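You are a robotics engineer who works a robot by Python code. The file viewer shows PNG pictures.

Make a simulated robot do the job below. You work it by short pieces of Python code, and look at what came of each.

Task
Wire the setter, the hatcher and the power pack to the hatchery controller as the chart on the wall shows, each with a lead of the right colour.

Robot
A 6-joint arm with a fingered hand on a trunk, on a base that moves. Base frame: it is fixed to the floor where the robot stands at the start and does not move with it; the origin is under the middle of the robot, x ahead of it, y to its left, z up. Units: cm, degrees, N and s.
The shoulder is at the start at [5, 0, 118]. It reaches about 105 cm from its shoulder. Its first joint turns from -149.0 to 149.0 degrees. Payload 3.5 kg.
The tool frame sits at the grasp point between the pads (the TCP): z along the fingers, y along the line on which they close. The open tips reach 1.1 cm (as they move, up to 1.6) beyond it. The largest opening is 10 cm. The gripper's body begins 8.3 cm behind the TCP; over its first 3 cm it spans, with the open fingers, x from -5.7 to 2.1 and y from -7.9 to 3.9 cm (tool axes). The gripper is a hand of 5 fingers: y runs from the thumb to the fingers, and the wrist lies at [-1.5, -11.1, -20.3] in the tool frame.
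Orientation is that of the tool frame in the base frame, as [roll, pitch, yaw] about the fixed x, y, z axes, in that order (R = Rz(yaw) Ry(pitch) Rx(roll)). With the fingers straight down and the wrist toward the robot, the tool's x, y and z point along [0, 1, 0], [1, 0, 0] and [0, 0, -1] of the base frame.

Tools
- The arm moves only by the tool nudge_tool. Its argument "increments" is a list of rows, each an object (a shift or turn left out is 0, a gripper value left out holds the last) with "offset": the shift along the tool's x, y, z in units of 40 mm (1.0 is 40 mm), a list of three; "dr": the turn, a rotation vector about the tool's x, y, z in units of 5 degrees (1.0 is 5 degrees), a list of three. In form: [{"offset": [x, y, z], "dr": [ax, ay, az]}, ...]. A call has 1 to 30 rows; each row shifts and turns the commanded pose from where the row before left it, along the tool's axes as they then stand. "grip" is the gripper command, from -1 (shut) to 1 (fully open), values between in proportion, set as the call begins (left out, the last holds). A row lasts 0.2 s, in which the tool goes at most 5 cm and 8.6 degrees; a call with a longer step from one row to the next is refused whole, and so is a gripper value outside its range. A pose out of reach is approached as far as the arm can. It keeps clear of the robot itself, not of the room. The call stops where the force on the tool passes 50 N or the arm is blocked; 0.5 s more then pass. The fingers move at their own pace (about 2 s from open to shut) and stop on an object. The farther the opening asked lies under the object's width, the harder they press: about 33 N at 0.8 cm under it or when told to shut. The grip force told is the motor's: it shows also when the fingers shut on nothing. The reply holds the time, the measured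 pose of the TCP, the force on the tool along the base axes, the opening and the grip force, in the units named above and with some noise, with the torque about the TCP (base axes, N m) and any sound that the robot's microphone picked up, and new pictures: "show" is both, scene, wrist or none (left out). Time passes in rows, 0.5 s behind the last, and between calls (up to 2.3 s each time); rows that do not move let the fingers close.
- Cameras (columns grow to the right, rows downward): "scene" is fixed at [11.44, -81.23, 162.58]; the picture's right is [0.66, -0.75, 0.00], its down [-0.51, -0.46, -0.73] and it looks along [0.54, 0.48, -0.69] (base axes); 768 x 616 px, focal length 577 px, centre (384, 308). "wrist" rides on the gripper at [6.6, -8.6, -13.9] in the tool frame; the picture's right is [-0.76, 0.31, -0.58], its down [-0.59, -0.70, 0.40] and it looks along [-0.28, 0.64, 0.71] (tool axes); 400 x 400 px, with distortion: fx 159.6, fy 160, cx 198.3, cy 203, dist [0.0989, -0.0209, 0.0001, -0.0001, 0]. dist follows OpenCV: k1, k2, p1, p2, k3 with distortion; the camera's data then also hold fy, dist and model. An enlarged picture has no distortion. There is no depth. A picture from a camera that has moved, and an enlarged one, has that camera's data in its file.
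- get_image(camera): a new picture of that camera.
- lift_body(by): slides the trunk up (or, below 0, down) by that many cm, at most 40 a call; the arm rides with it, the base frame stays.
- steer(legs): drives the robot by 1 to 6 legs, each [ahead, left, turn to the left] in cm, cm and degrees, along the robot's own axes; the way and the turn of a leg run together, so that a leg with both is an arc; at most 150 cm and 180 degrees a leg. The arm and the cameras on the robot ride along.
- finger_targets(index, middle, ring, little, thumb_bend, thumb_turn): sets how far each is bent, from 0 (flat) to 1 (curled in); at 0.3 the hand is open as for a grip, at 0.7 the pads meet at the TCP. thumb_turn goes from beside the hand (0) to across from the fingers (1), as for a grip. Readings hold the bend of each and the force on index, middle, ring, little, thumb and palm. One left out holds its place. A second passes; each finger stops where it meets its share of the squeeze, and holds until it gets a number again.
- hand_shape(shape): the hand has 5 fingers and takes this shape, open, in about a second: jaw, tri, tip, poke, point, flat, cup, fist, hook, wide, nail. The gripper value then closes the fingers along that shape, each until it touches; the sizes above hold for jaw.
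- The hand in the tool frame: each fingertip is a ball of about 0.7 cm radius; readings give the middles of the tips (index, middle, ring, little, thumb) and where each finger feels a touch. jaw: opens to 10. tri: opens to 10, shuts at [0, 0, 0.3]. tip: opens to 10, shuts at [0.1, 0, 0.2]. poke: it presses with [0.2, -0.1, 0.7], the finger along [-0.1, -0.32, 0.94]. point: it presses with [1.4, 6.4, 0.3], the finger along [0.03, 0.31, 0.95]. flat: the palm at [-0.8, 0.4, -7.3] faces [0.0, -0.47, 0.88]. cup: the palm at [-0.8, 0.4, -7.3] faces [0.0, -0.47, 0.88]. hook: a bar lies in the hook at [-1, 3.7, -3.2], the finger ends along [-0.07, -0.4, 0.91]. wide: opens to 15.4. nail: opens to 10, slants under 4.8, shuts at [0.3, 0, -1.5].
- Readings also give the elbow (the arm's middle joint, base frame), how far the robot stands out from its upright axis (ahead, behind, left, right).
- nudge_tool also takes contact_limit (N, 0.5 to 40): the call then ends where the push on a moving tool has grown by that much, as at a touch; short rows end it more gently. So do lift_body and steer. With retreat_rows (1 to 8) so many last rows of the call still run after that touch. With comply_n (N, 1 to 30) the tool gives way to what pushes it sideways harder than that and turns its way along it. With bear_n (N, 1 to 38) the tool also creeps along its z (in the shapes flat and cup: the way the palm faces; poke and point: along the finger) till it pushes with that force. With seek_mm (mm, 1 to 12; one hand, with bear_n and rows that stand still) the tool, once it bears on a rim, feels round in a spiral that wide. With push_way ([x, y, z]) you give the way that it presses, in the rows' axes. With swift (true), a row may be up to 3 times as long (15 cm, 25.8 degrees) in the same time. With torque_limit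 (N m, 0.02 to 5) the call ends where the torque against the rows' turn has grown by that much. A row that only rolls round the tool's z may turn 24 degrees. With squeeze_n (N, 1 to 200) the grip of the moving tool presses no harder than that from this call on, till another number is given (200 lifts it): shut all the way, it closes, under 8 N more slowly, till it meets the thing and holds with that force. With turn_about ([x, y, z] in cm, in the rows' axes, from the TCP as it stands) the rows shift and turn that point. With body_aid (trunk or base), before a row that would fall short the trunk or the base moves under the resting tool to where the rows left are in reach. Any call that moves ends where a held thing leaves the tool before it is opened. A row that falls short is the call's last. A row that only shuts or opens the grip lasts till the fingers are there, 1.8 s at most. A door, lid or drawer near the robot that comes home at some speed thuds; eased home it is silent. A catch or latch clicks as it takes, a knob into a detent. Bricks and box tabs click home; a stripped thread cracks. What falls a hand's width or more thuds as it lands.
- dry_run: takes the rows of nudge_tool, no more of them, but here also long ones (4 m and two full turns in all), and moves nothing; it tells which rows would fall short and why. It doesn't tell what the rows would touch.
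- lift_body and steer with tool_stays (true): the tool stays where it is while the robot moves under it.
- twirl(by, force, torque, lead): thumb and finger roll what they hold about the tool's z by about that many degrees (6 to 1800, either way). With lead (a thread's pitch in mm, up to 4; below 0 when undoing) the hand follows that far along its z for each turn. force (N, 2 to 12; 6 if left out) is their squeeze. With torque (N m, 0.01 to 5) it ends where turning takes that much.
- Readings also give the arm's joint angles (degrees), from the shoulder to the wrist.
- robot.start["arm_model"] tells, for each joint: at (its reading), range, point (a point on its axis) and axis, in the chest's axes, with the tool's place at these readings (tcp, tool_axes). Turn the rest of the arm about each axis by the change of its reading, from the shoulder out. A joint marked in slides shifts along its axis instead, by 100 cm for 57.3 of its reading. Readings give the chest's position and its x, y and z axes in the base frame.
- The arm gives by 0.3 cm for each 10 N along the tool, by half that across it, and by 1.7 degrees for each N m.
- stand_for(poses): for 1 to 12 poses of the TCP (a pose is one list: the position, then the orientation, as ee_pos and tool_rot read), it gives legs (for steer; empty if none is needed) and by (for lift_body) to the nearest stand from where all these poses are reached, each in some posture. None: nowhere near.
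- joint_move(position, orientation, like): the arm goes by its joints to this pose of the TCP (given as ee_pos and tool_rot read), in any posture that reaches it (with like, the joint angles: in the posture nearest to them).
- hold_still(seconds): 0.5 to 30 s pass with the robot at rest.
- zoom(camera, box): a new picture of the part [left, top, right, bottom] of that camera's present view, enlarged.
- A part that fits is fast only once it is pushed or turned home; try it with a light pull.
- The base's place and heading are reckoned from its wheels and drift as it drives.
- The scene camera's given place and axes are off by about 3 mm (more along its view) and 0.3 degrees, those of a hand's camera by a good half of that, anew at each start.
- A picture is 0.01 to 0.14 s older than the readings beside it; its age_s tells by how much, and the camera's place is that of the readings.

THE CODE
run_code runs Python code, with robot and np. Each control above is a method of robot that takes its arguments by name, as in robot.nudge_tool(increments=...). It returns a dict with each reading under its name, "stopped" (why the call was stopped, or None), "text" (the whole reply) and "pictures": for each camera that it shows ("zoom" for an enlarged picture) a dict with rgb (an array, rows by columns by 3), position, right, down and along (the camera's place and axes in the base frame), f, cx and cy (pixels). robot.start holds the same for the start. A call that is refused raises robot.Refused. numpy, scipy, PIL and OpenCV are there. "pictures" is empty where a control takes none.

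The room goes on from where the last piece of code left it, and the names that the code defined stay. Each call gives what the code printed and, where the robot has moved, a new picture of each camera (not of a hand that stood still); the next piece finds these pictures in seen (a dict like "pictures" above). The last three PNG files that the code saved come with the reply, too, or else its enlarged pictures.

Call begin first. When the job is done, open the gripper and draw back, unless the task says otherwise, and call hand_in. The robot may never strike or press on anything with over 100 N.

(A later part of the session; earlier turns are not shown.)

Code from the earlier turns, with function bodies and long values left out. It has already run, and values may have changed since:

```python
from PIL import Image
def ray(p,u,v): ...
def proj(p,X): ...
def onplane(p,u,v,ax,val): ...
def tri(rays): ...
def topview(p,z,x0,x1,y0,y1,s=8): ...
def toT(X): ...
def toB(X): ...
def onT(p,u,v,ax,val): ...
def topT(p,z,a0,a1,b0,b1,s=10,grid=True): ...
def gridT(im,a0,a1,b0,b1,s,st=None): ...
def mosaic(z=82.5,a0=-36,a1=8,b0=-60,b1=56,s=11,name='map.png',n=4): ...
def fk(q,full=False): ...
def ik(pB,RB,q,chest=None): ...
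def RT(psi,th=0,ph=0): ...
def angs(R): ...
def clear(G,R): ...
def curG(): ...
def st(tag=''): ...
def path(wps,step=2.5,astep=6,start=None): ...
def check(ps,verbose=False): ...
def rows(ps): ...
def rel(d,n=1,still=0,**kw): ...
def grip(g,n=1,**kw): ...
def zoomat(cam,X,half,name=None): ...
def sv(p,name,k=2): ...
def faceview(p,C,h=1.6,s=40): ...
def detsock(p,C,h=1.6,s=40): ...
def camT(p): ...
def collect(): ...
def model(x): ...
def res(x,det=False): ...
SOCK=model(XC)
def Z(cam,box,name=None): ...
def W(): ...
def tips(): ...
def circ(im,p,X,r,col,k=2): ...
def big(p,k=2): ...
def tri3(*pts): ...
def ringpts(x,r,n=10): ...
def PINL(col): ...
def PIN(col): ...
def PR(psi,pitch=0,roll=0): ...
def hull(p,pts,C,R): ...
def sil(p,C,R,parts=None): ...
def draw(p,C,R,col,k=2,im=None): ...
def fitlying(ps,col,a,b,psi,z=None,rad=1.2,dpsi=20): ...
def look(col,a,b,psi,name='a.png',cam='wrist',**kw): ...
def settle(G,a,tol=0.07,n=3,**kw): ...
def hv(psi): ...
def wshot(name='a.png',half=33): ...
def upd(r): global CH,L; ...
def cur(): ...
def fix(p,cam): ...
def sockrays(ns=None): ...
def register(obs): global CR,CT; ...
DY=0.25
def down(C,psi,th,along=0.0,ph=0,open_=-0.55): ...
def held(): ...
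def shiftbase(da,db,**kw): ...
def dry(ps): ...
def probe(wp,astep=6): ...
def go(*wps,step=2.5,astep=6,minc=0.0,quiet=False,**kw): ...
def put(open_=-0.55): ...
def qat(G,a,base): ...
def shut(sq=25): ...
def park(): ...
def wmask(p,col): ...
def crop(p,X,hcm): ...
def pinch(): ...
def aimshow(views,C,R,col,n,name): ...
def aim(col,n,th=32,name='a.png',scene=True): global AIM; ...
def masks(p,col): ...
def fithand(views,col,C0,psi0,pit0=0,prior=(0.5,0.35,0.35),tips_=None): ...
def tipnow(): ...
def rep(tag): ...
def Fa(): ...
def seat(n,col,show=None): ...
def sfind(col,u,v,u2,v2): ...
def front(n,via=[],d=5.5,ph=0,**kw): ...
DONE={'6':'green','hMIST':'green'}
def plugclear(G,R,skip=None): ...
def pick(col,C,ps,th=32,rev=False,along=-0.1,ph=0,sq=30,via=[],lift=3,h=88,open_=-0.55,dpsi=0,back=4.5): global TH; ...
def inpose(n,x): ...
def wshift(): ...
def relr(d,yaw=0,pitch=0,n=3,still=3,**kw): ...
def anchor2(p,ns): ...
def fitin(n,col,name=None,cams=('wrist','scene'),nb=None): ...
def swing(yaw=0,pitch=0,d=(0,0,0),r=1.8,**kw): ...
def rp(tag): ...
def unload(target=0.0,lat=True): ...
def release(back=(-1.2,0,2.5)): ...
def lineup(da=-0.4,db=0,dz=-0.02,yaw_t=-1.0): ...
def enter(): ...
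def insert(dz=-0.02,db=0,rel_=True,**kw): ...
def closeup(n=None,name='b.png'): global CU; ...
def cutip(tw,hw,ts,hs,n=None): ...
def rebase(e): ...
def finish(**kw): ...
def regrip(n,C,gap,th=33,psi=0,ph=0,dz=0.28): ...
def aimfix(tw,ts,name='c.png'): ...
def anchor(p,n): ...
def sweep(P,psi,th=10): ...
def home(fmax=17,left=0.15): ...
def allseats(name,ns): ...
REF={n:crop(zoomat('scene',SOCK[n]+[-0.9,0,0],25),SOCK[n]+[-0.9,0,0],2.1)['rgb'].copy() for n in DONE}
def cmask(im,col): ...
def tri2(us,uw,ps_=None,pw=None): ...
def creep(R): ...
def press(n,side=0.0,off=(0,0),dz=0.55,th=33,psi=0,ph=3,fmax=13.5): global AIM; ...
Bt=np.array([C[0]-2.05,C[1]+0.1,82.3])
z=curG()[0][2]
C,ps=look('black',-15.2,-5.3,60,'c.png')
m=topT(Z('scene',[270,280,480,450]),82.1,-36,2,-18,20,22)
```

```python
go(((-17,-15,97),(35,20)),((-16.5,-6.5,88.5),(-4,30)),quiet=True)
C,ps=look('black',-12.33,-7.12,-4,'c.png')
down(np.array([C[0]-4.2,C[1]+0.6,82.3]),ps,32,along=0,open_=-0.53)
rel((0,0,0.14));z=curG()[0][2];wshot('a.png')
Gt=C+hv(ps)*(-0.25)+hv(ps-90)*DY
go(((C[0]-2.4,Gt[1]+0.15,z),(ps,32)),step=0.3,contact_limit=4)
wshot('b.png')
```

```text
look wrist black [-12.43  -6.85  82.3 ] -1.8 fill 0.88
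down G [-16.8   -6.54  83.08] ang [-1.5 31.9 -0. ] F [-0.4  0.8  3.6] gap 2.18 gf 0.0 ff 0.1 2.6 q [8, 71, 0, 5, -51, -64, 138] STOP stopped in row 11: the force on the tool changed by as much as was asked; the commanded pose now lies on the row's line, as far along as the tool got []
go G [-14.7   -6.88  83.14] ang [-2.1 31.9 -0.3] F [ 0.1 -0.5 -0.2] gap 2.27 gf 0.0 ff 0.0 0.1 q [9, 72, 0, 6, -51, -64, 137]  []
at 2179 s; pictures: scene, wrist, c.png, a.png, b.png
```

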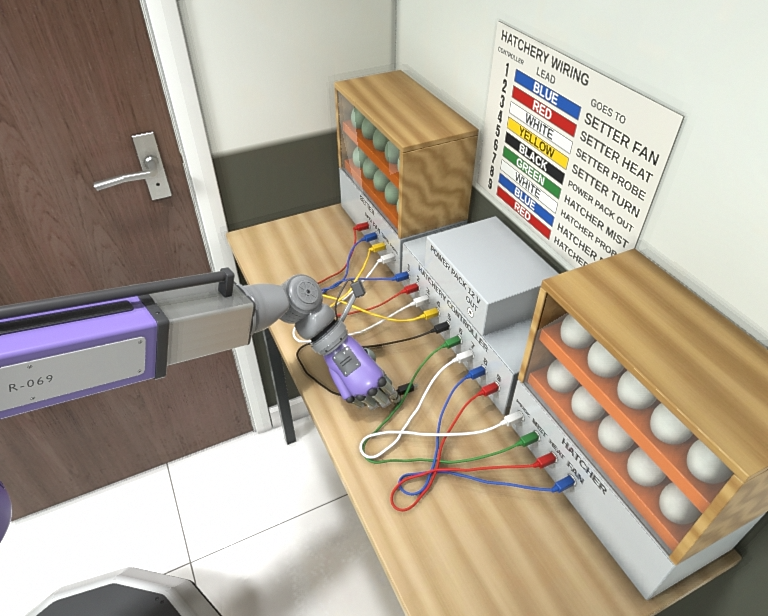

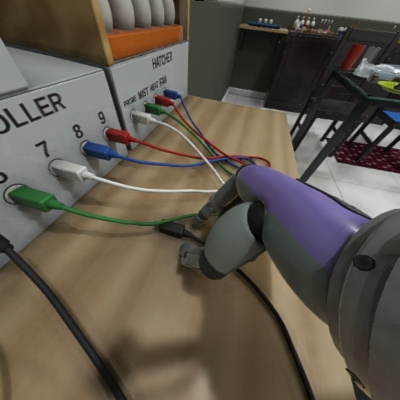

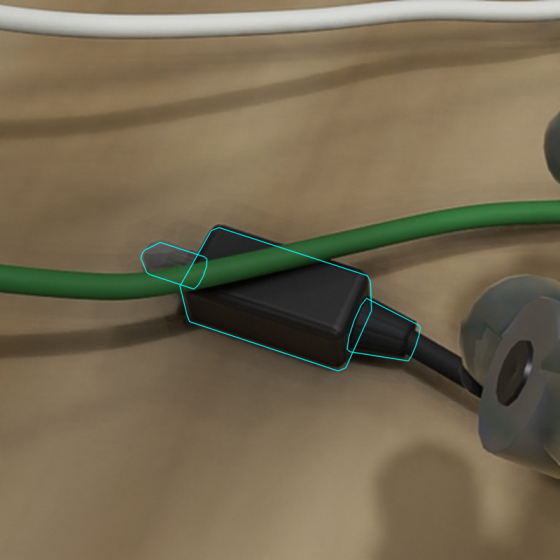

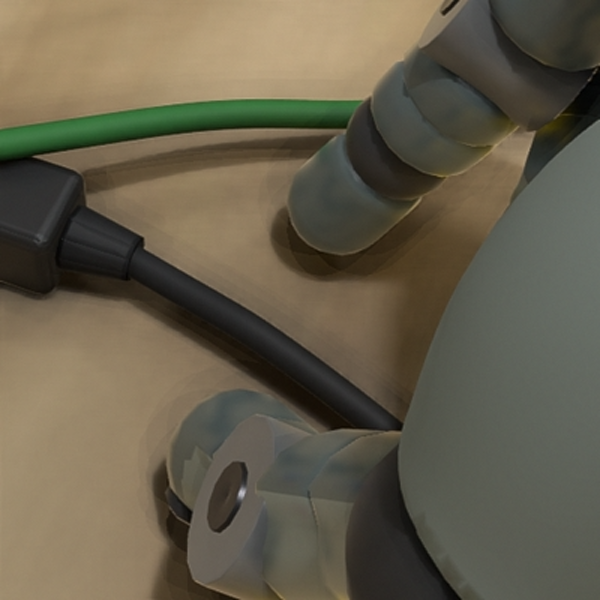

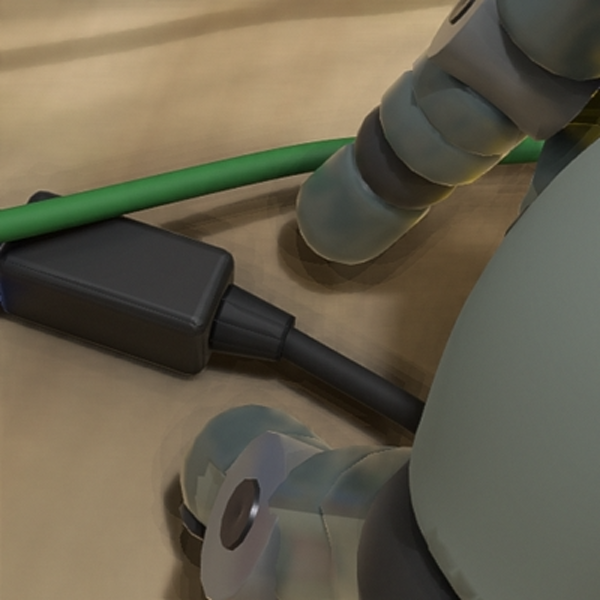

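```python
rel((2.15,-0.05,0),n=12,contact_limit=4);st('slid');wshot('a.png')
```

```text
slid G [-12.42  -7.11  83.04] ang [-2.1 31.8 -0.3] F [0.9 0.3 0.1] gap 2.31 gf 0.1 ff 0.0 0.0 q [10, 73, 0, 8, -50, -64, 136]  []
at 2182 s; pictures: scene, wrist, a.png
```

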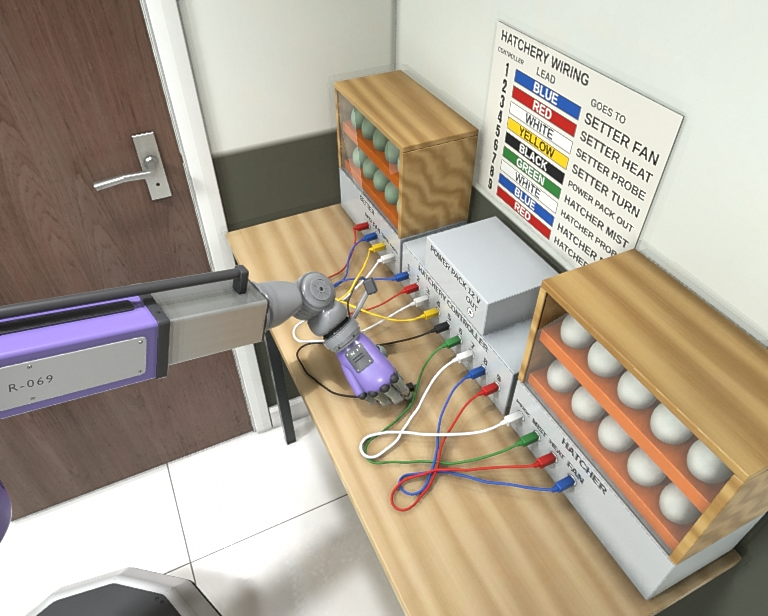

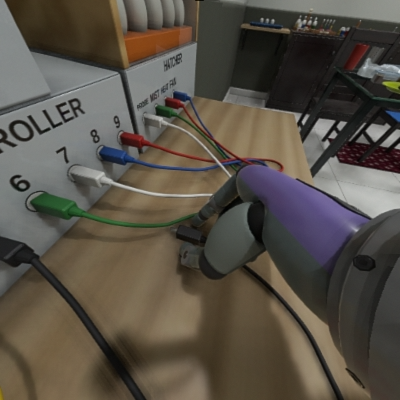

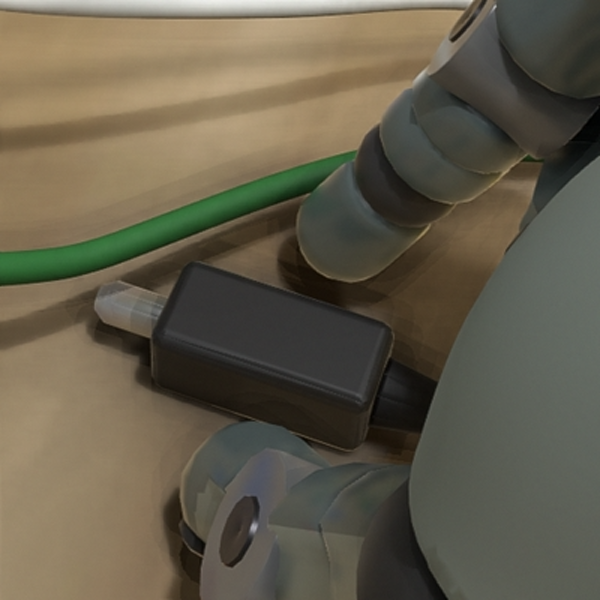

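```python
rel((0,0,-0.3),n=4,contact_limit=3.5);st('down');TH=curG()[1][1];shut(30);wshot('a.png')
rel((0,0,0.25));rel((-3,1.5,0.3),n=8,contact_limit=5);rel((0,0,3),n=5);st('lift');print(held(),L['fingertips'][0],L['fingertips'][4]);wshot('b.png')
```

```text
down G [-12.58  -7.23  83.04] ang [-2.1 31.9 -0.3] F [ 0.1 -0.6 -0.3] gap 2.26 gf 0.2 ff 0.1 0.0 q [10, 73, 0, 8, -50, -64, 136] STOP stopped in row 4: the force on the tool changed by as much as was asked; the commanded pose now lies on the row's line, as far along as the tool got []
shut G [-12.58  -7.23  83.07] ang [-2.1 31.9 -0.3] F [0.6 0.5 0.6] gap 1.04 gf 13.4 ff 12.2 13.3 q [10, 73, 0, 8, -50, -64, 136]  []
  tips [0.5, 1.07, 0.34] [-0.17, -0.88, 0.23]
lift G [-15.51  -5.79  86.42] ang [-2.1 31.9 -0.3] F [0.5 0.1 0.4] gap 1.57 gf 13.8 ff 12.1 12.1 q [8, 75, 0, 6, -50, -67, 135]  []
True [0.5, 1.07, 0.34] [-0.31, -0.89, 0.17]
at 2191 s; pictures: scene, wrist, a.png, b.png
```

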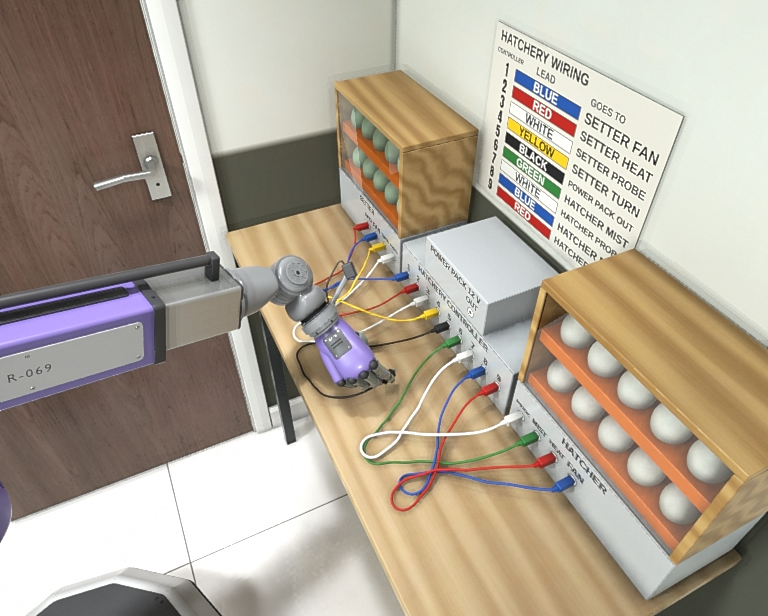

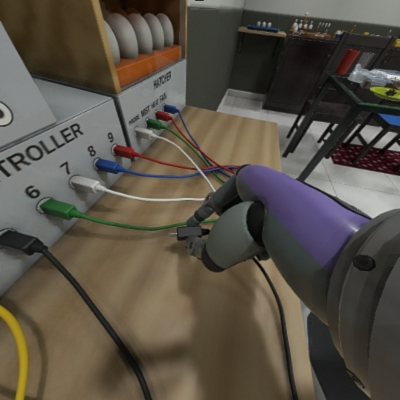

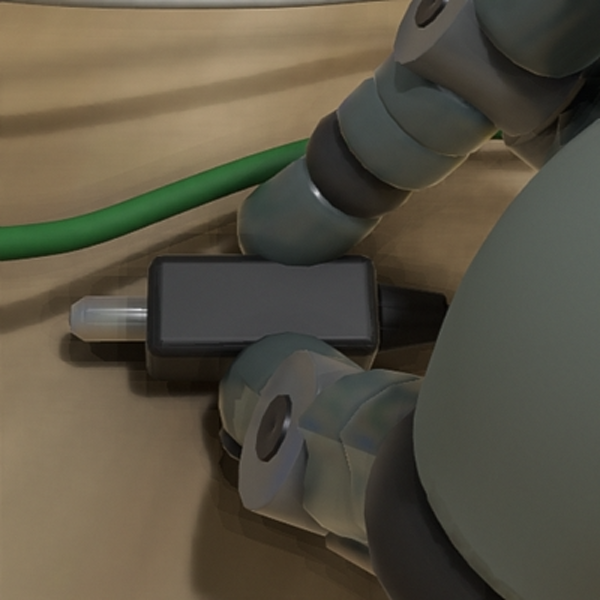

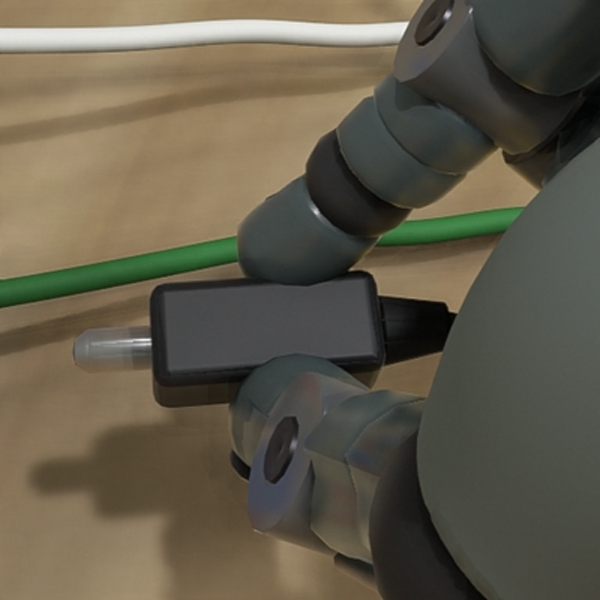

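```python
go(((-15.3,-6.2,85.5),(25,TH)),((-15.3,-6.2,83.9),(25,TH)),step=0.6,astep=3,contact_limit=5)
rel((0,0,-1.2),n=12,contact_limit=4);st('put');rel((0,0,0.08));upd(robot.hold_still(seconds=3));wshot('a.png')
grip(-0.6,n=4);st('open');wshot('b.png')
```

```text
go G [-15.39  -5.99  84.03] ang [24.8 31.9  0.4] F [ 0.3 -0.5  0.3] gap 1.57 gf 13.7 ff 12.0 12.0 q [14, 71, 0, 3, -45, -40, 112]  []
put G [-15.46  -6.01  83.16] ang [24.8 31.9  0.4] F [1.2 1.  3.3] gap 0.49 gf 24.4 ff 23.7 26.5 q [14, 70, 0, 3, -46, -40, 113] STOP stopped in row 12: the force on the tool changed by as much as was asked; the commanded pose now lies on the row's line, as far along as the tool got []
open G [-15.33  -6.    83.26] ang [24.8 31.9  0.4] F [-0.  -0.3  0.6] gap 2.14 gf 0.2 ff 0.1 0.0 q [14, 70, 0, 3, -45, -40, 113]  []
at 2204 s; pictures: scene, wrist, a.png, b.png
```

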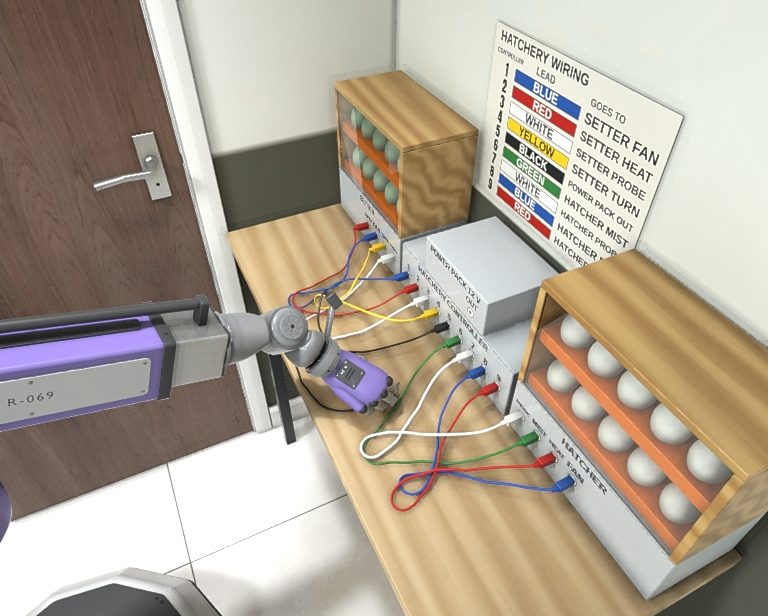

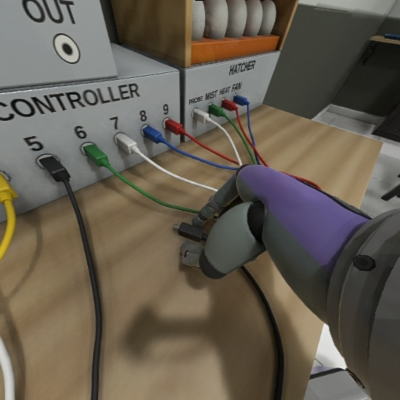

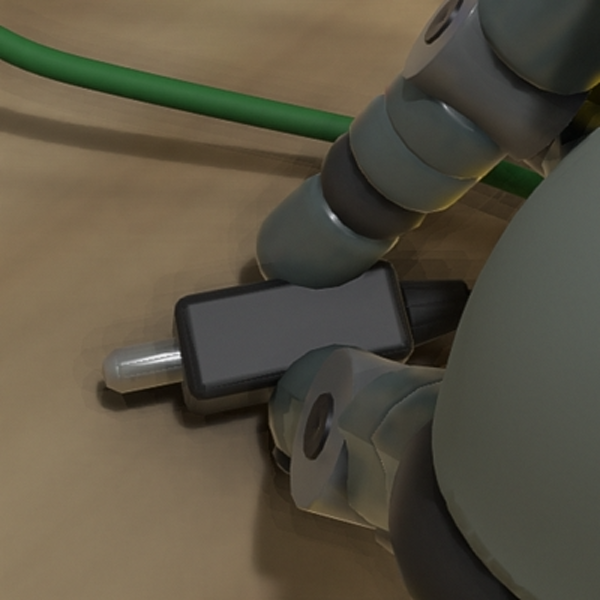

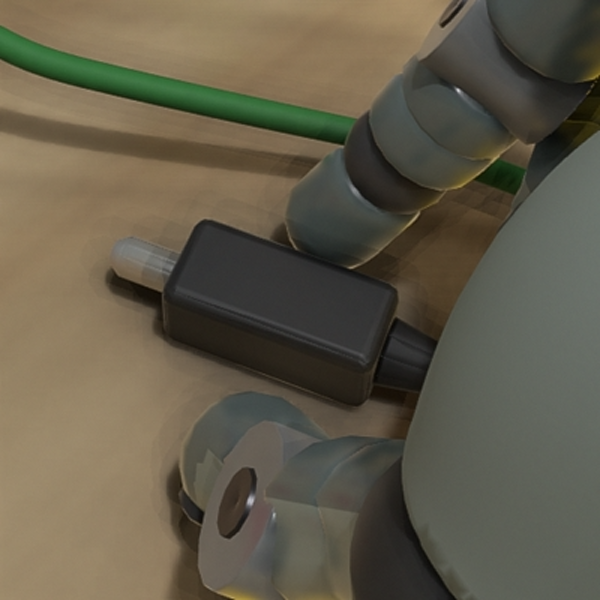

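```python
d=hv(25)*0.12+hv(-65)*0.1
rel((d[0],d[1],-0.4),n=6,contact_limit=3.5);st('down')
grip(-1,n=5,squeeze_n=7);print(L['fingertips'][0],L['fingertips'][4]);wshot('a.png')
shut(30);rel((0,0,3),n=6);st('lift');print(held(),L['fingertips'][0],L['fingertips'][4]);wshot('b.png');TH=curG()[1][1]
```

```text
down G [-15.37  -6.02  83.01] ang [24.8 31.9  0.4] F [-0.1  0.6  1.9] gap 1.98 gf 0.1 ff 0.0 1.4 q [14, 70, 0, 3, -46, -40, 113] STOP stopped in row 5: the force on the tool changed by as much as was asked; the commanded pose now lies on the row's line, as far along as the tool got []
[-0.02, 1.44, 0.3] [0.08, -1.07, 0.31]
shut G [-15.35  -6.04  82.97] ang [24.8 31.9  0.4] F [ 0.1 -0.3  0.6] gap 0.61 gf 13.7 ff 14.1 14.5 q [14, 70, 0, 3, -46, -40, 113]  []
  tips [0.37, 1.21, 0.34] [0.08, -1.07, 0.31]
lift G [-15.32  -5.9   85.99] ang [24.8 31.9  0.4] F [-0.   0.5  0.5] gap 0.6 gf 13.5 ff 13.9 13.9 q [14, 73, 0, 3, -43, -42, 110]  []
True [0.37, 1.21, 0.34] [0.39, -1.06, 0.27]
at 2212 s; pictures: scene, wrist, a.png, b.png
```

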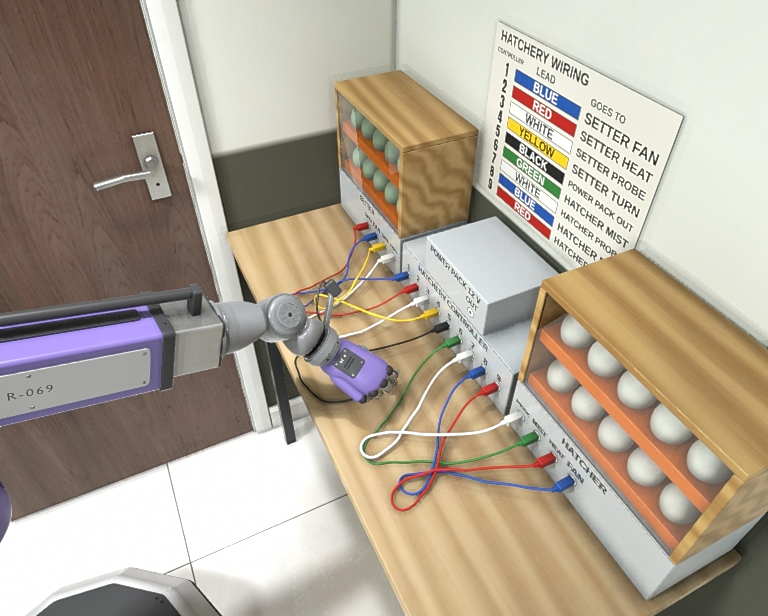

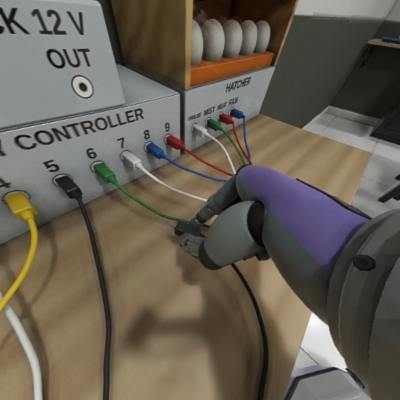

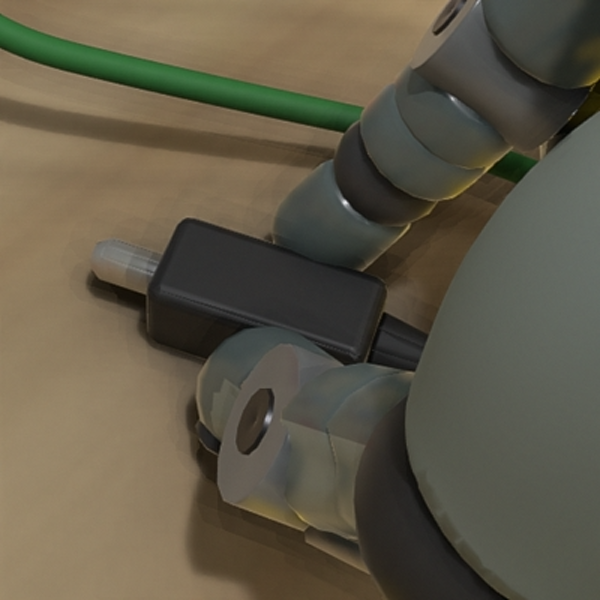

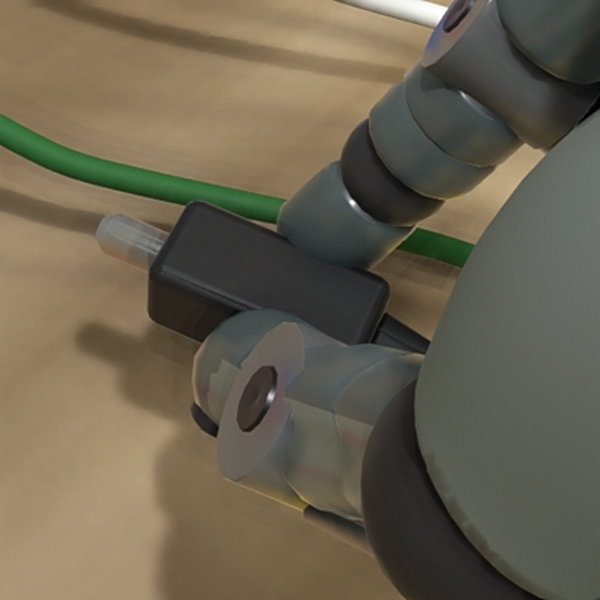

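```python
front('PP',via=[((-13,-6,92),(20,TH)),((-9,-6,95.6),(0,TH))],d=4.2,contact_limit=6)
aim('black','PP',th=TH,name='a.png');print(L['fingertips'][0],L['fingertips'][4]);closeup()
```

```text
go G [-3.91 -5.68 95.41] ang [ 0.3 32.  -0.3] F [ 0.4  0.6 -0.8] gap 0.54 gf 13.2 ff 15.0 15.0 q [10, 85, 0, 11, -46, -70, 124]  []
aim PP anchors [ 0.03 -0.07  0.05] [-0.   -0.01 -0.01] C-pinch [ 0.23  0.14 -0.55] ang [-4.4  3.5  1.7] tip-sock [-1.26  0.08  0.38]
[0.37, 1.21, 0.34] [0.22, -0.99, 0.28]
at 2219 s; pictures: scene, wrist, a.png, b.png
```

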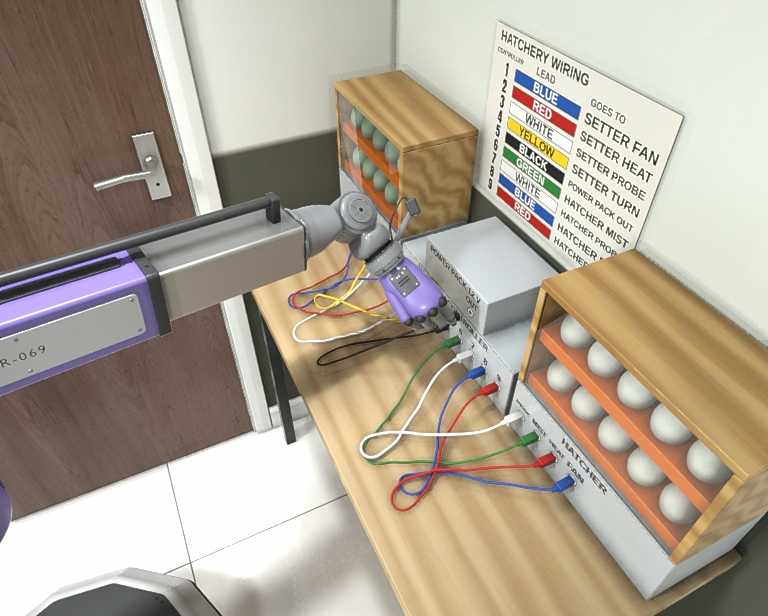

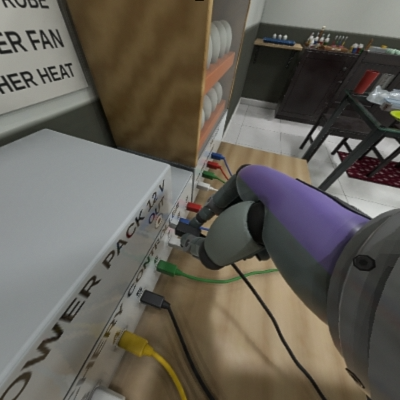

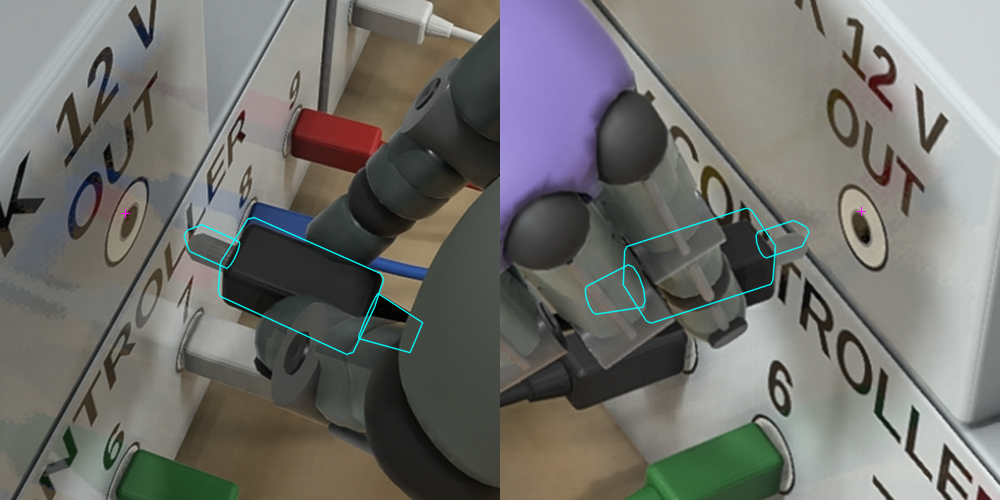

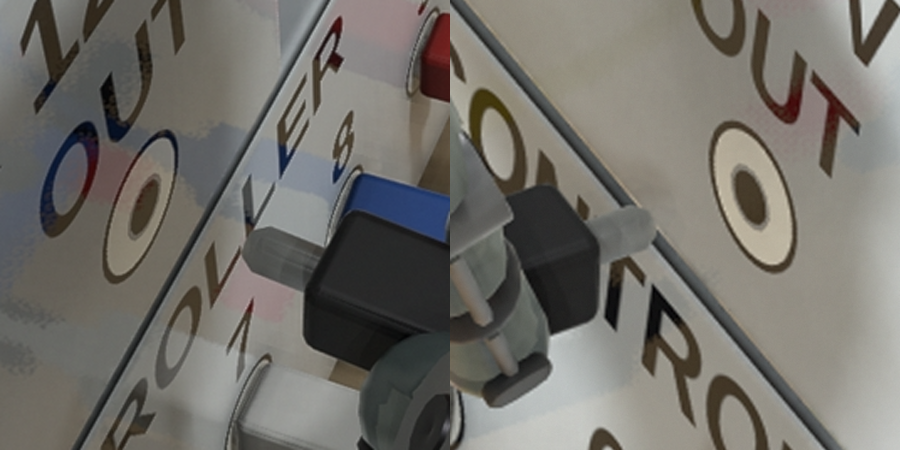

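```python
e=cutip((243,245),(143,206),(653,222),(750,197))
rebase(e);AIM['an']=(-4.4,1.0,0)
lineup(da=-0.4,yaw_t=-1);st();closeup()
```

```text
tip [-1.26  0.08  0.04] [0.02, 0.02]
 G [-3.04 -5.92 95.41] ang [ 3.2 31.1 -0.3] F [ 0.3 -0.2 -1.3] gap 0.55 gf 13.9 ff 15.1 15.2 q [11, 85, 0, 11, -45, -68, 120]  []
at 2222 s; pictures: scene, wrist, b.png
```

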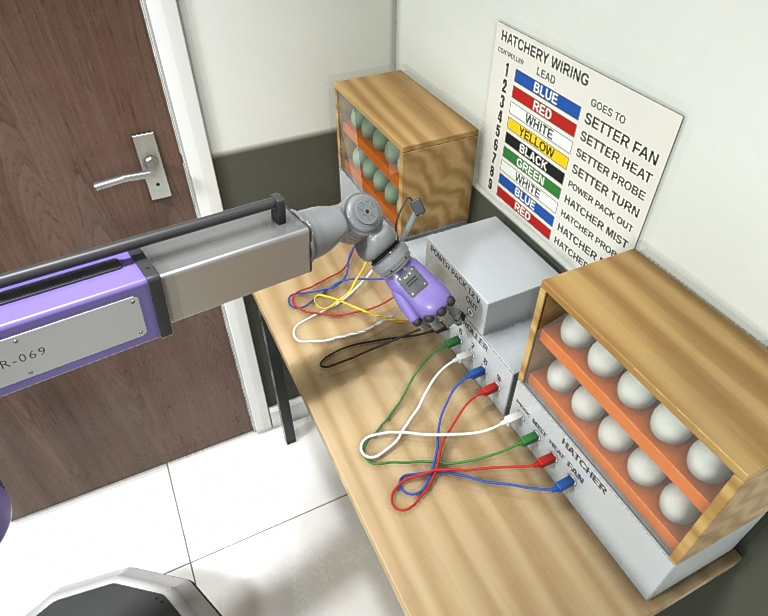

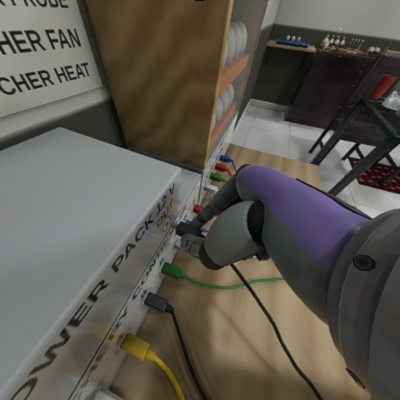

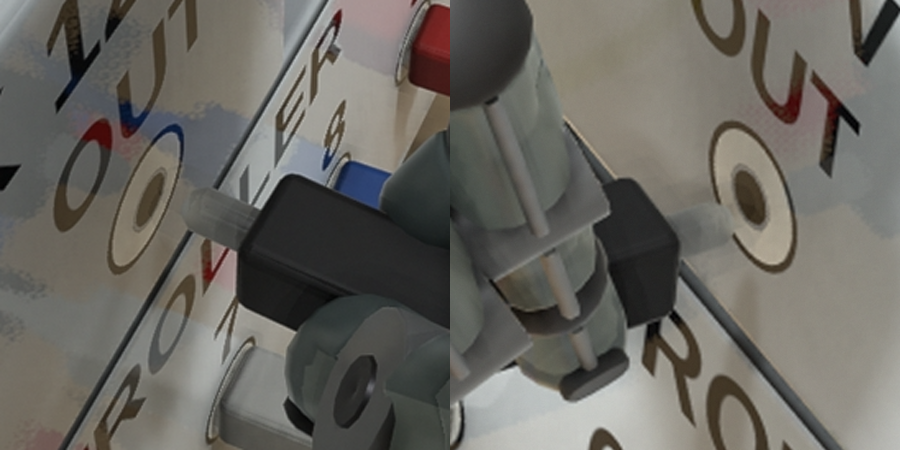

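```python
e=cutip((184,205),(150,197),(733,218),(750,197))
relr((0,-e[1],-e[2]),n=2); rebase([e[0],0,0]); enter()
relr((0.05,0.1,0),n=2)
for i in range(12):
    F=Fa();bias=0.05 if F[1]>-0.5 else (-0.03 if F[1]<-2.5 else 0)
    relr((0.17,bias,-0.02 if F[2]<1.5 else 0.01),n=2);F=Fa();d=(tipnow()-SOCK['PP'])[0];t0,t4=L['fingertips'][0],L['fingertips'][4]
    print('d %.2f'%d,F.round(1),'w %.2f tx %.2f'%(t0[1]-t4[1],t4[0]-t0[0]))
    if F[0]<-14.5 or t4[0]-t0[0]<-0.5 or t0[1]-t4[1]<1.6 or (F[0]<-9 and d<0.2):break
closeup()
```

```text
tip [-0.33 -0.13 -0.1 ] [0.03, 0.03]
enter tip [0.48 0.17 0.31] F [-3.3 -1.2 -0.3] ff 28.9 28.3 tips [0.14, 1.45, 0.27] [0.04, -0.67, 0.26]  []
d 0.52 [-6.6 -2.3  0.5] w 2.17 tx -0.06
d 0.65 [-8.7 -2.2  0.9] w 2.17 tx -0.06
d 0.65 [-10.5  -2.1   0.9] w 2.17 tx -0.06
d 0.89 [-9.4 -2.   0.6] w 2.17 tx -0.06
d 0.93 [-9.  -2.2  0.8] w 2.17 tx -0.06
d 1.11 [-11.   -1.7   0.2] w 2.17 tx -0.06
d 1.16 [-15.4  -0.5  -1. ] w 2.08 tx 0.04
at 2235 s; pictures: scene, wrist, b.png
```

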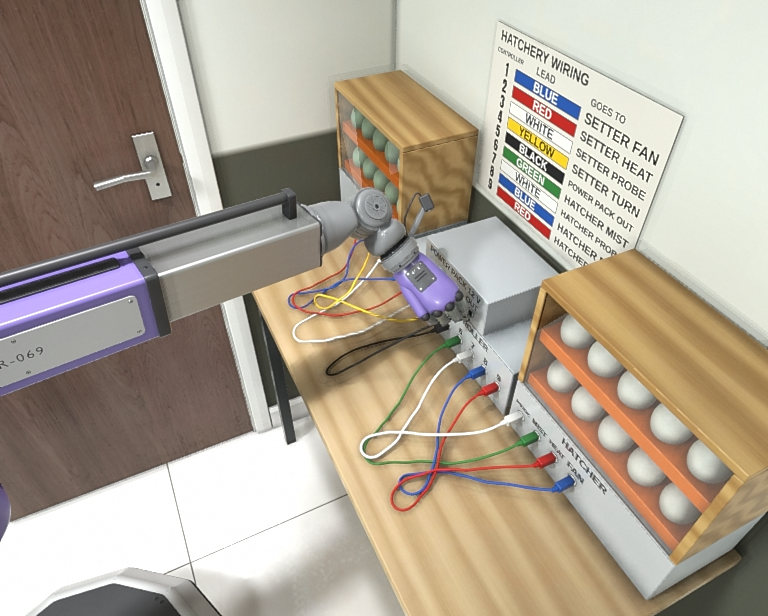

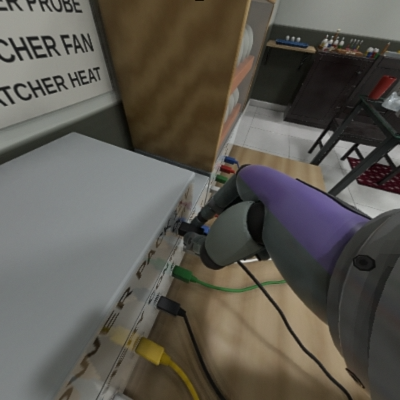

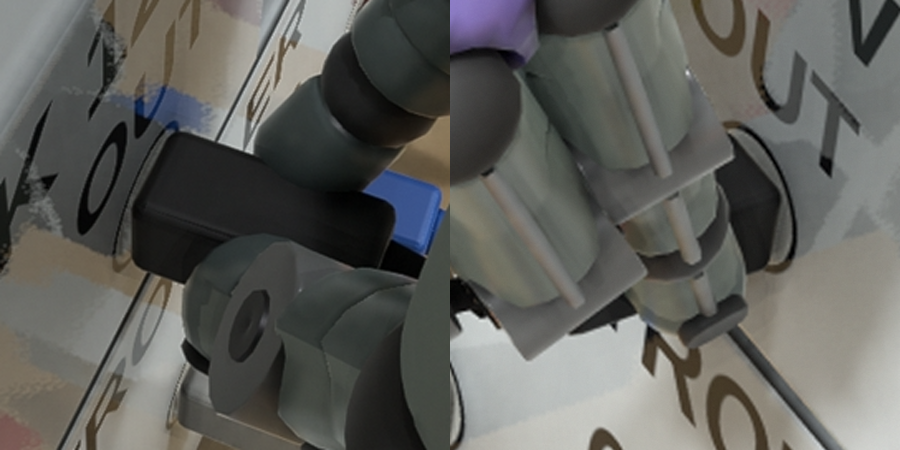

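```python
unload(3.0);rp('pull');unload(-8,False);unload(-12,False);rp('back');unload(-4)
grip(-0.6,n=3);rel((-1.2,0,2.5),n=6);rel((-3.5,0,2.5),n=3)
DONE['PP']='black';seat('PP','black');closeup('PP')
```

```text
pull G-S [-1.95  0.26  0.6 ] F [ 2.5 -0.5  1.3] M [ 0.02 -0.02  0.04] ff 28.6 28.4 tips [0.04, 1.36, 0.34] [0.3, -0.78, 0.3] 
back G-S [-1.71  0.22  0.93] F [-12.5  -1.5   0.4] M [-0.    0.03 -0.09] ff 28.8 27.8 tips [0.04, 1.36, 0.34] [-0.02, -0.75, 0.33] 
seat PP black gap -0.06 side 0.02 roll 3
at 2256 s; pictures: scene, wrist, b.png
```

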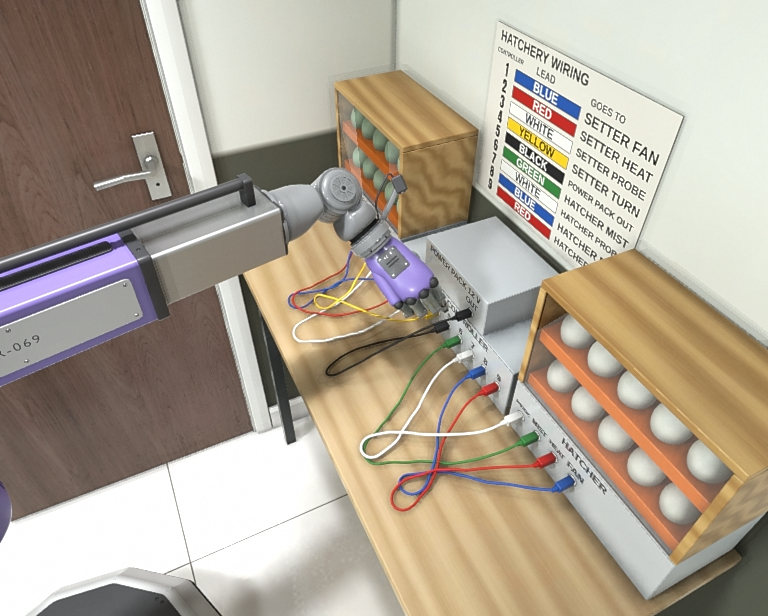

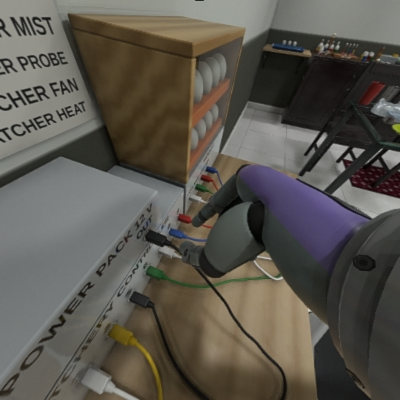

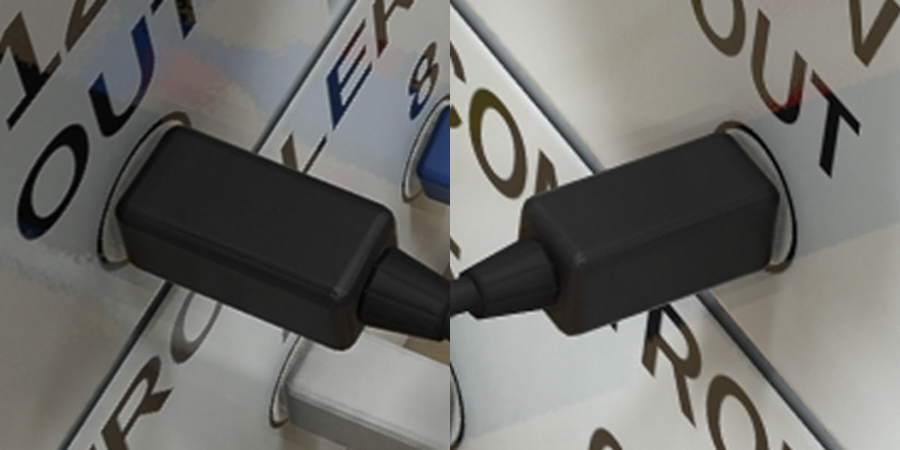

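```python
go(((-14,-6,104),(10,28)),((-19,-25,104),(50,18)),((-22,-48,102),(70,10)),((-36,-56,102),(70,10)),quiet=True)
grip(1,n=8);upd(robot.hold_still(seconds=10));st('parked')
allseats('a.png',['sHEAT','sFAN','sTURN','sPROBE','1','2','3','4','5','PP','6','7','8','9','hPROBE','hMIST','hHEAT','hFAN'])
creep({n:REF[n] for n in REF if n not in('1','2','4','6')})
mosaic(a0=-36,a1=10,b0=-45,b1=47,s=15,name='map.png')
Z('scene',[470,10,700,280],'c.png')
```

```text
parked G [-35.74 -55.89 102.13] ang [70.2 10.1  0.1] F [ 0. -0.  0.] gap 10.0 gf 0.2 ff 0.0 0.1 q [78, 94, 0, 6, 30, -70, -36]  []
seat sHEAT red gap 0.05 side 0.12 roll 1
seat sFAN blue gap 0.05 side -0.02 roll 1
seat sTURN yellow gap 0.06 side 0.04 roll -2
seat sPROBE white gap -0.10 side -0.02 roll 11
seat 1 blue gap 0.06 side 0.12 roll -1
seat 2 red gap 0.07 side -0.01 roll -3
seat 3 white gap 0.04 side 0.04 roll 2
seat 4 yellow gap 0.07 side 0.08 roll -1
seat 5 black gap 0.02 side 0.00 roll 1
seat PP black gap -0.05 side 0.02 roll 1
seat 6 green gap 0.11 side -0.08 roll 3
seat 7 white gap 0.02 side 0.01 roll 1
seat 8 blue gap 0.03 side -0.08 roll -2
seat 9 red gap 0.05 side -0.07 roll 3
seat hPROBE white gap 0.07 side 0.09 roll -1
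seat hMIST green gap 0.06 side 0.03 roll 4
seat hHEAT red gap 0.03 side 0.06 roll 2
seat hFAN blue gap 0.03 side -0.06 roll 4
hMIST shift cm [0.   0.01]
8 shift cm [0. 0.]
hFAN shift cm [-0. -0.]
9 shift cm [0. 0.]
hHEAT shift cm [-0. -0.]
7 shift cm [0.01 0.01]
hPROBE shift cm [0.   0.01]
3 shift cm [ 0. -0.]
sFAN shift cm [0. 0.]
sPROBE shift cm [0. 0.]
sHEAT shift cm [0. 0.]
sTURN shift cm [0. 0.]
at 2275 s; pictures: scene, wrist, a.png, map.png, c.png
```

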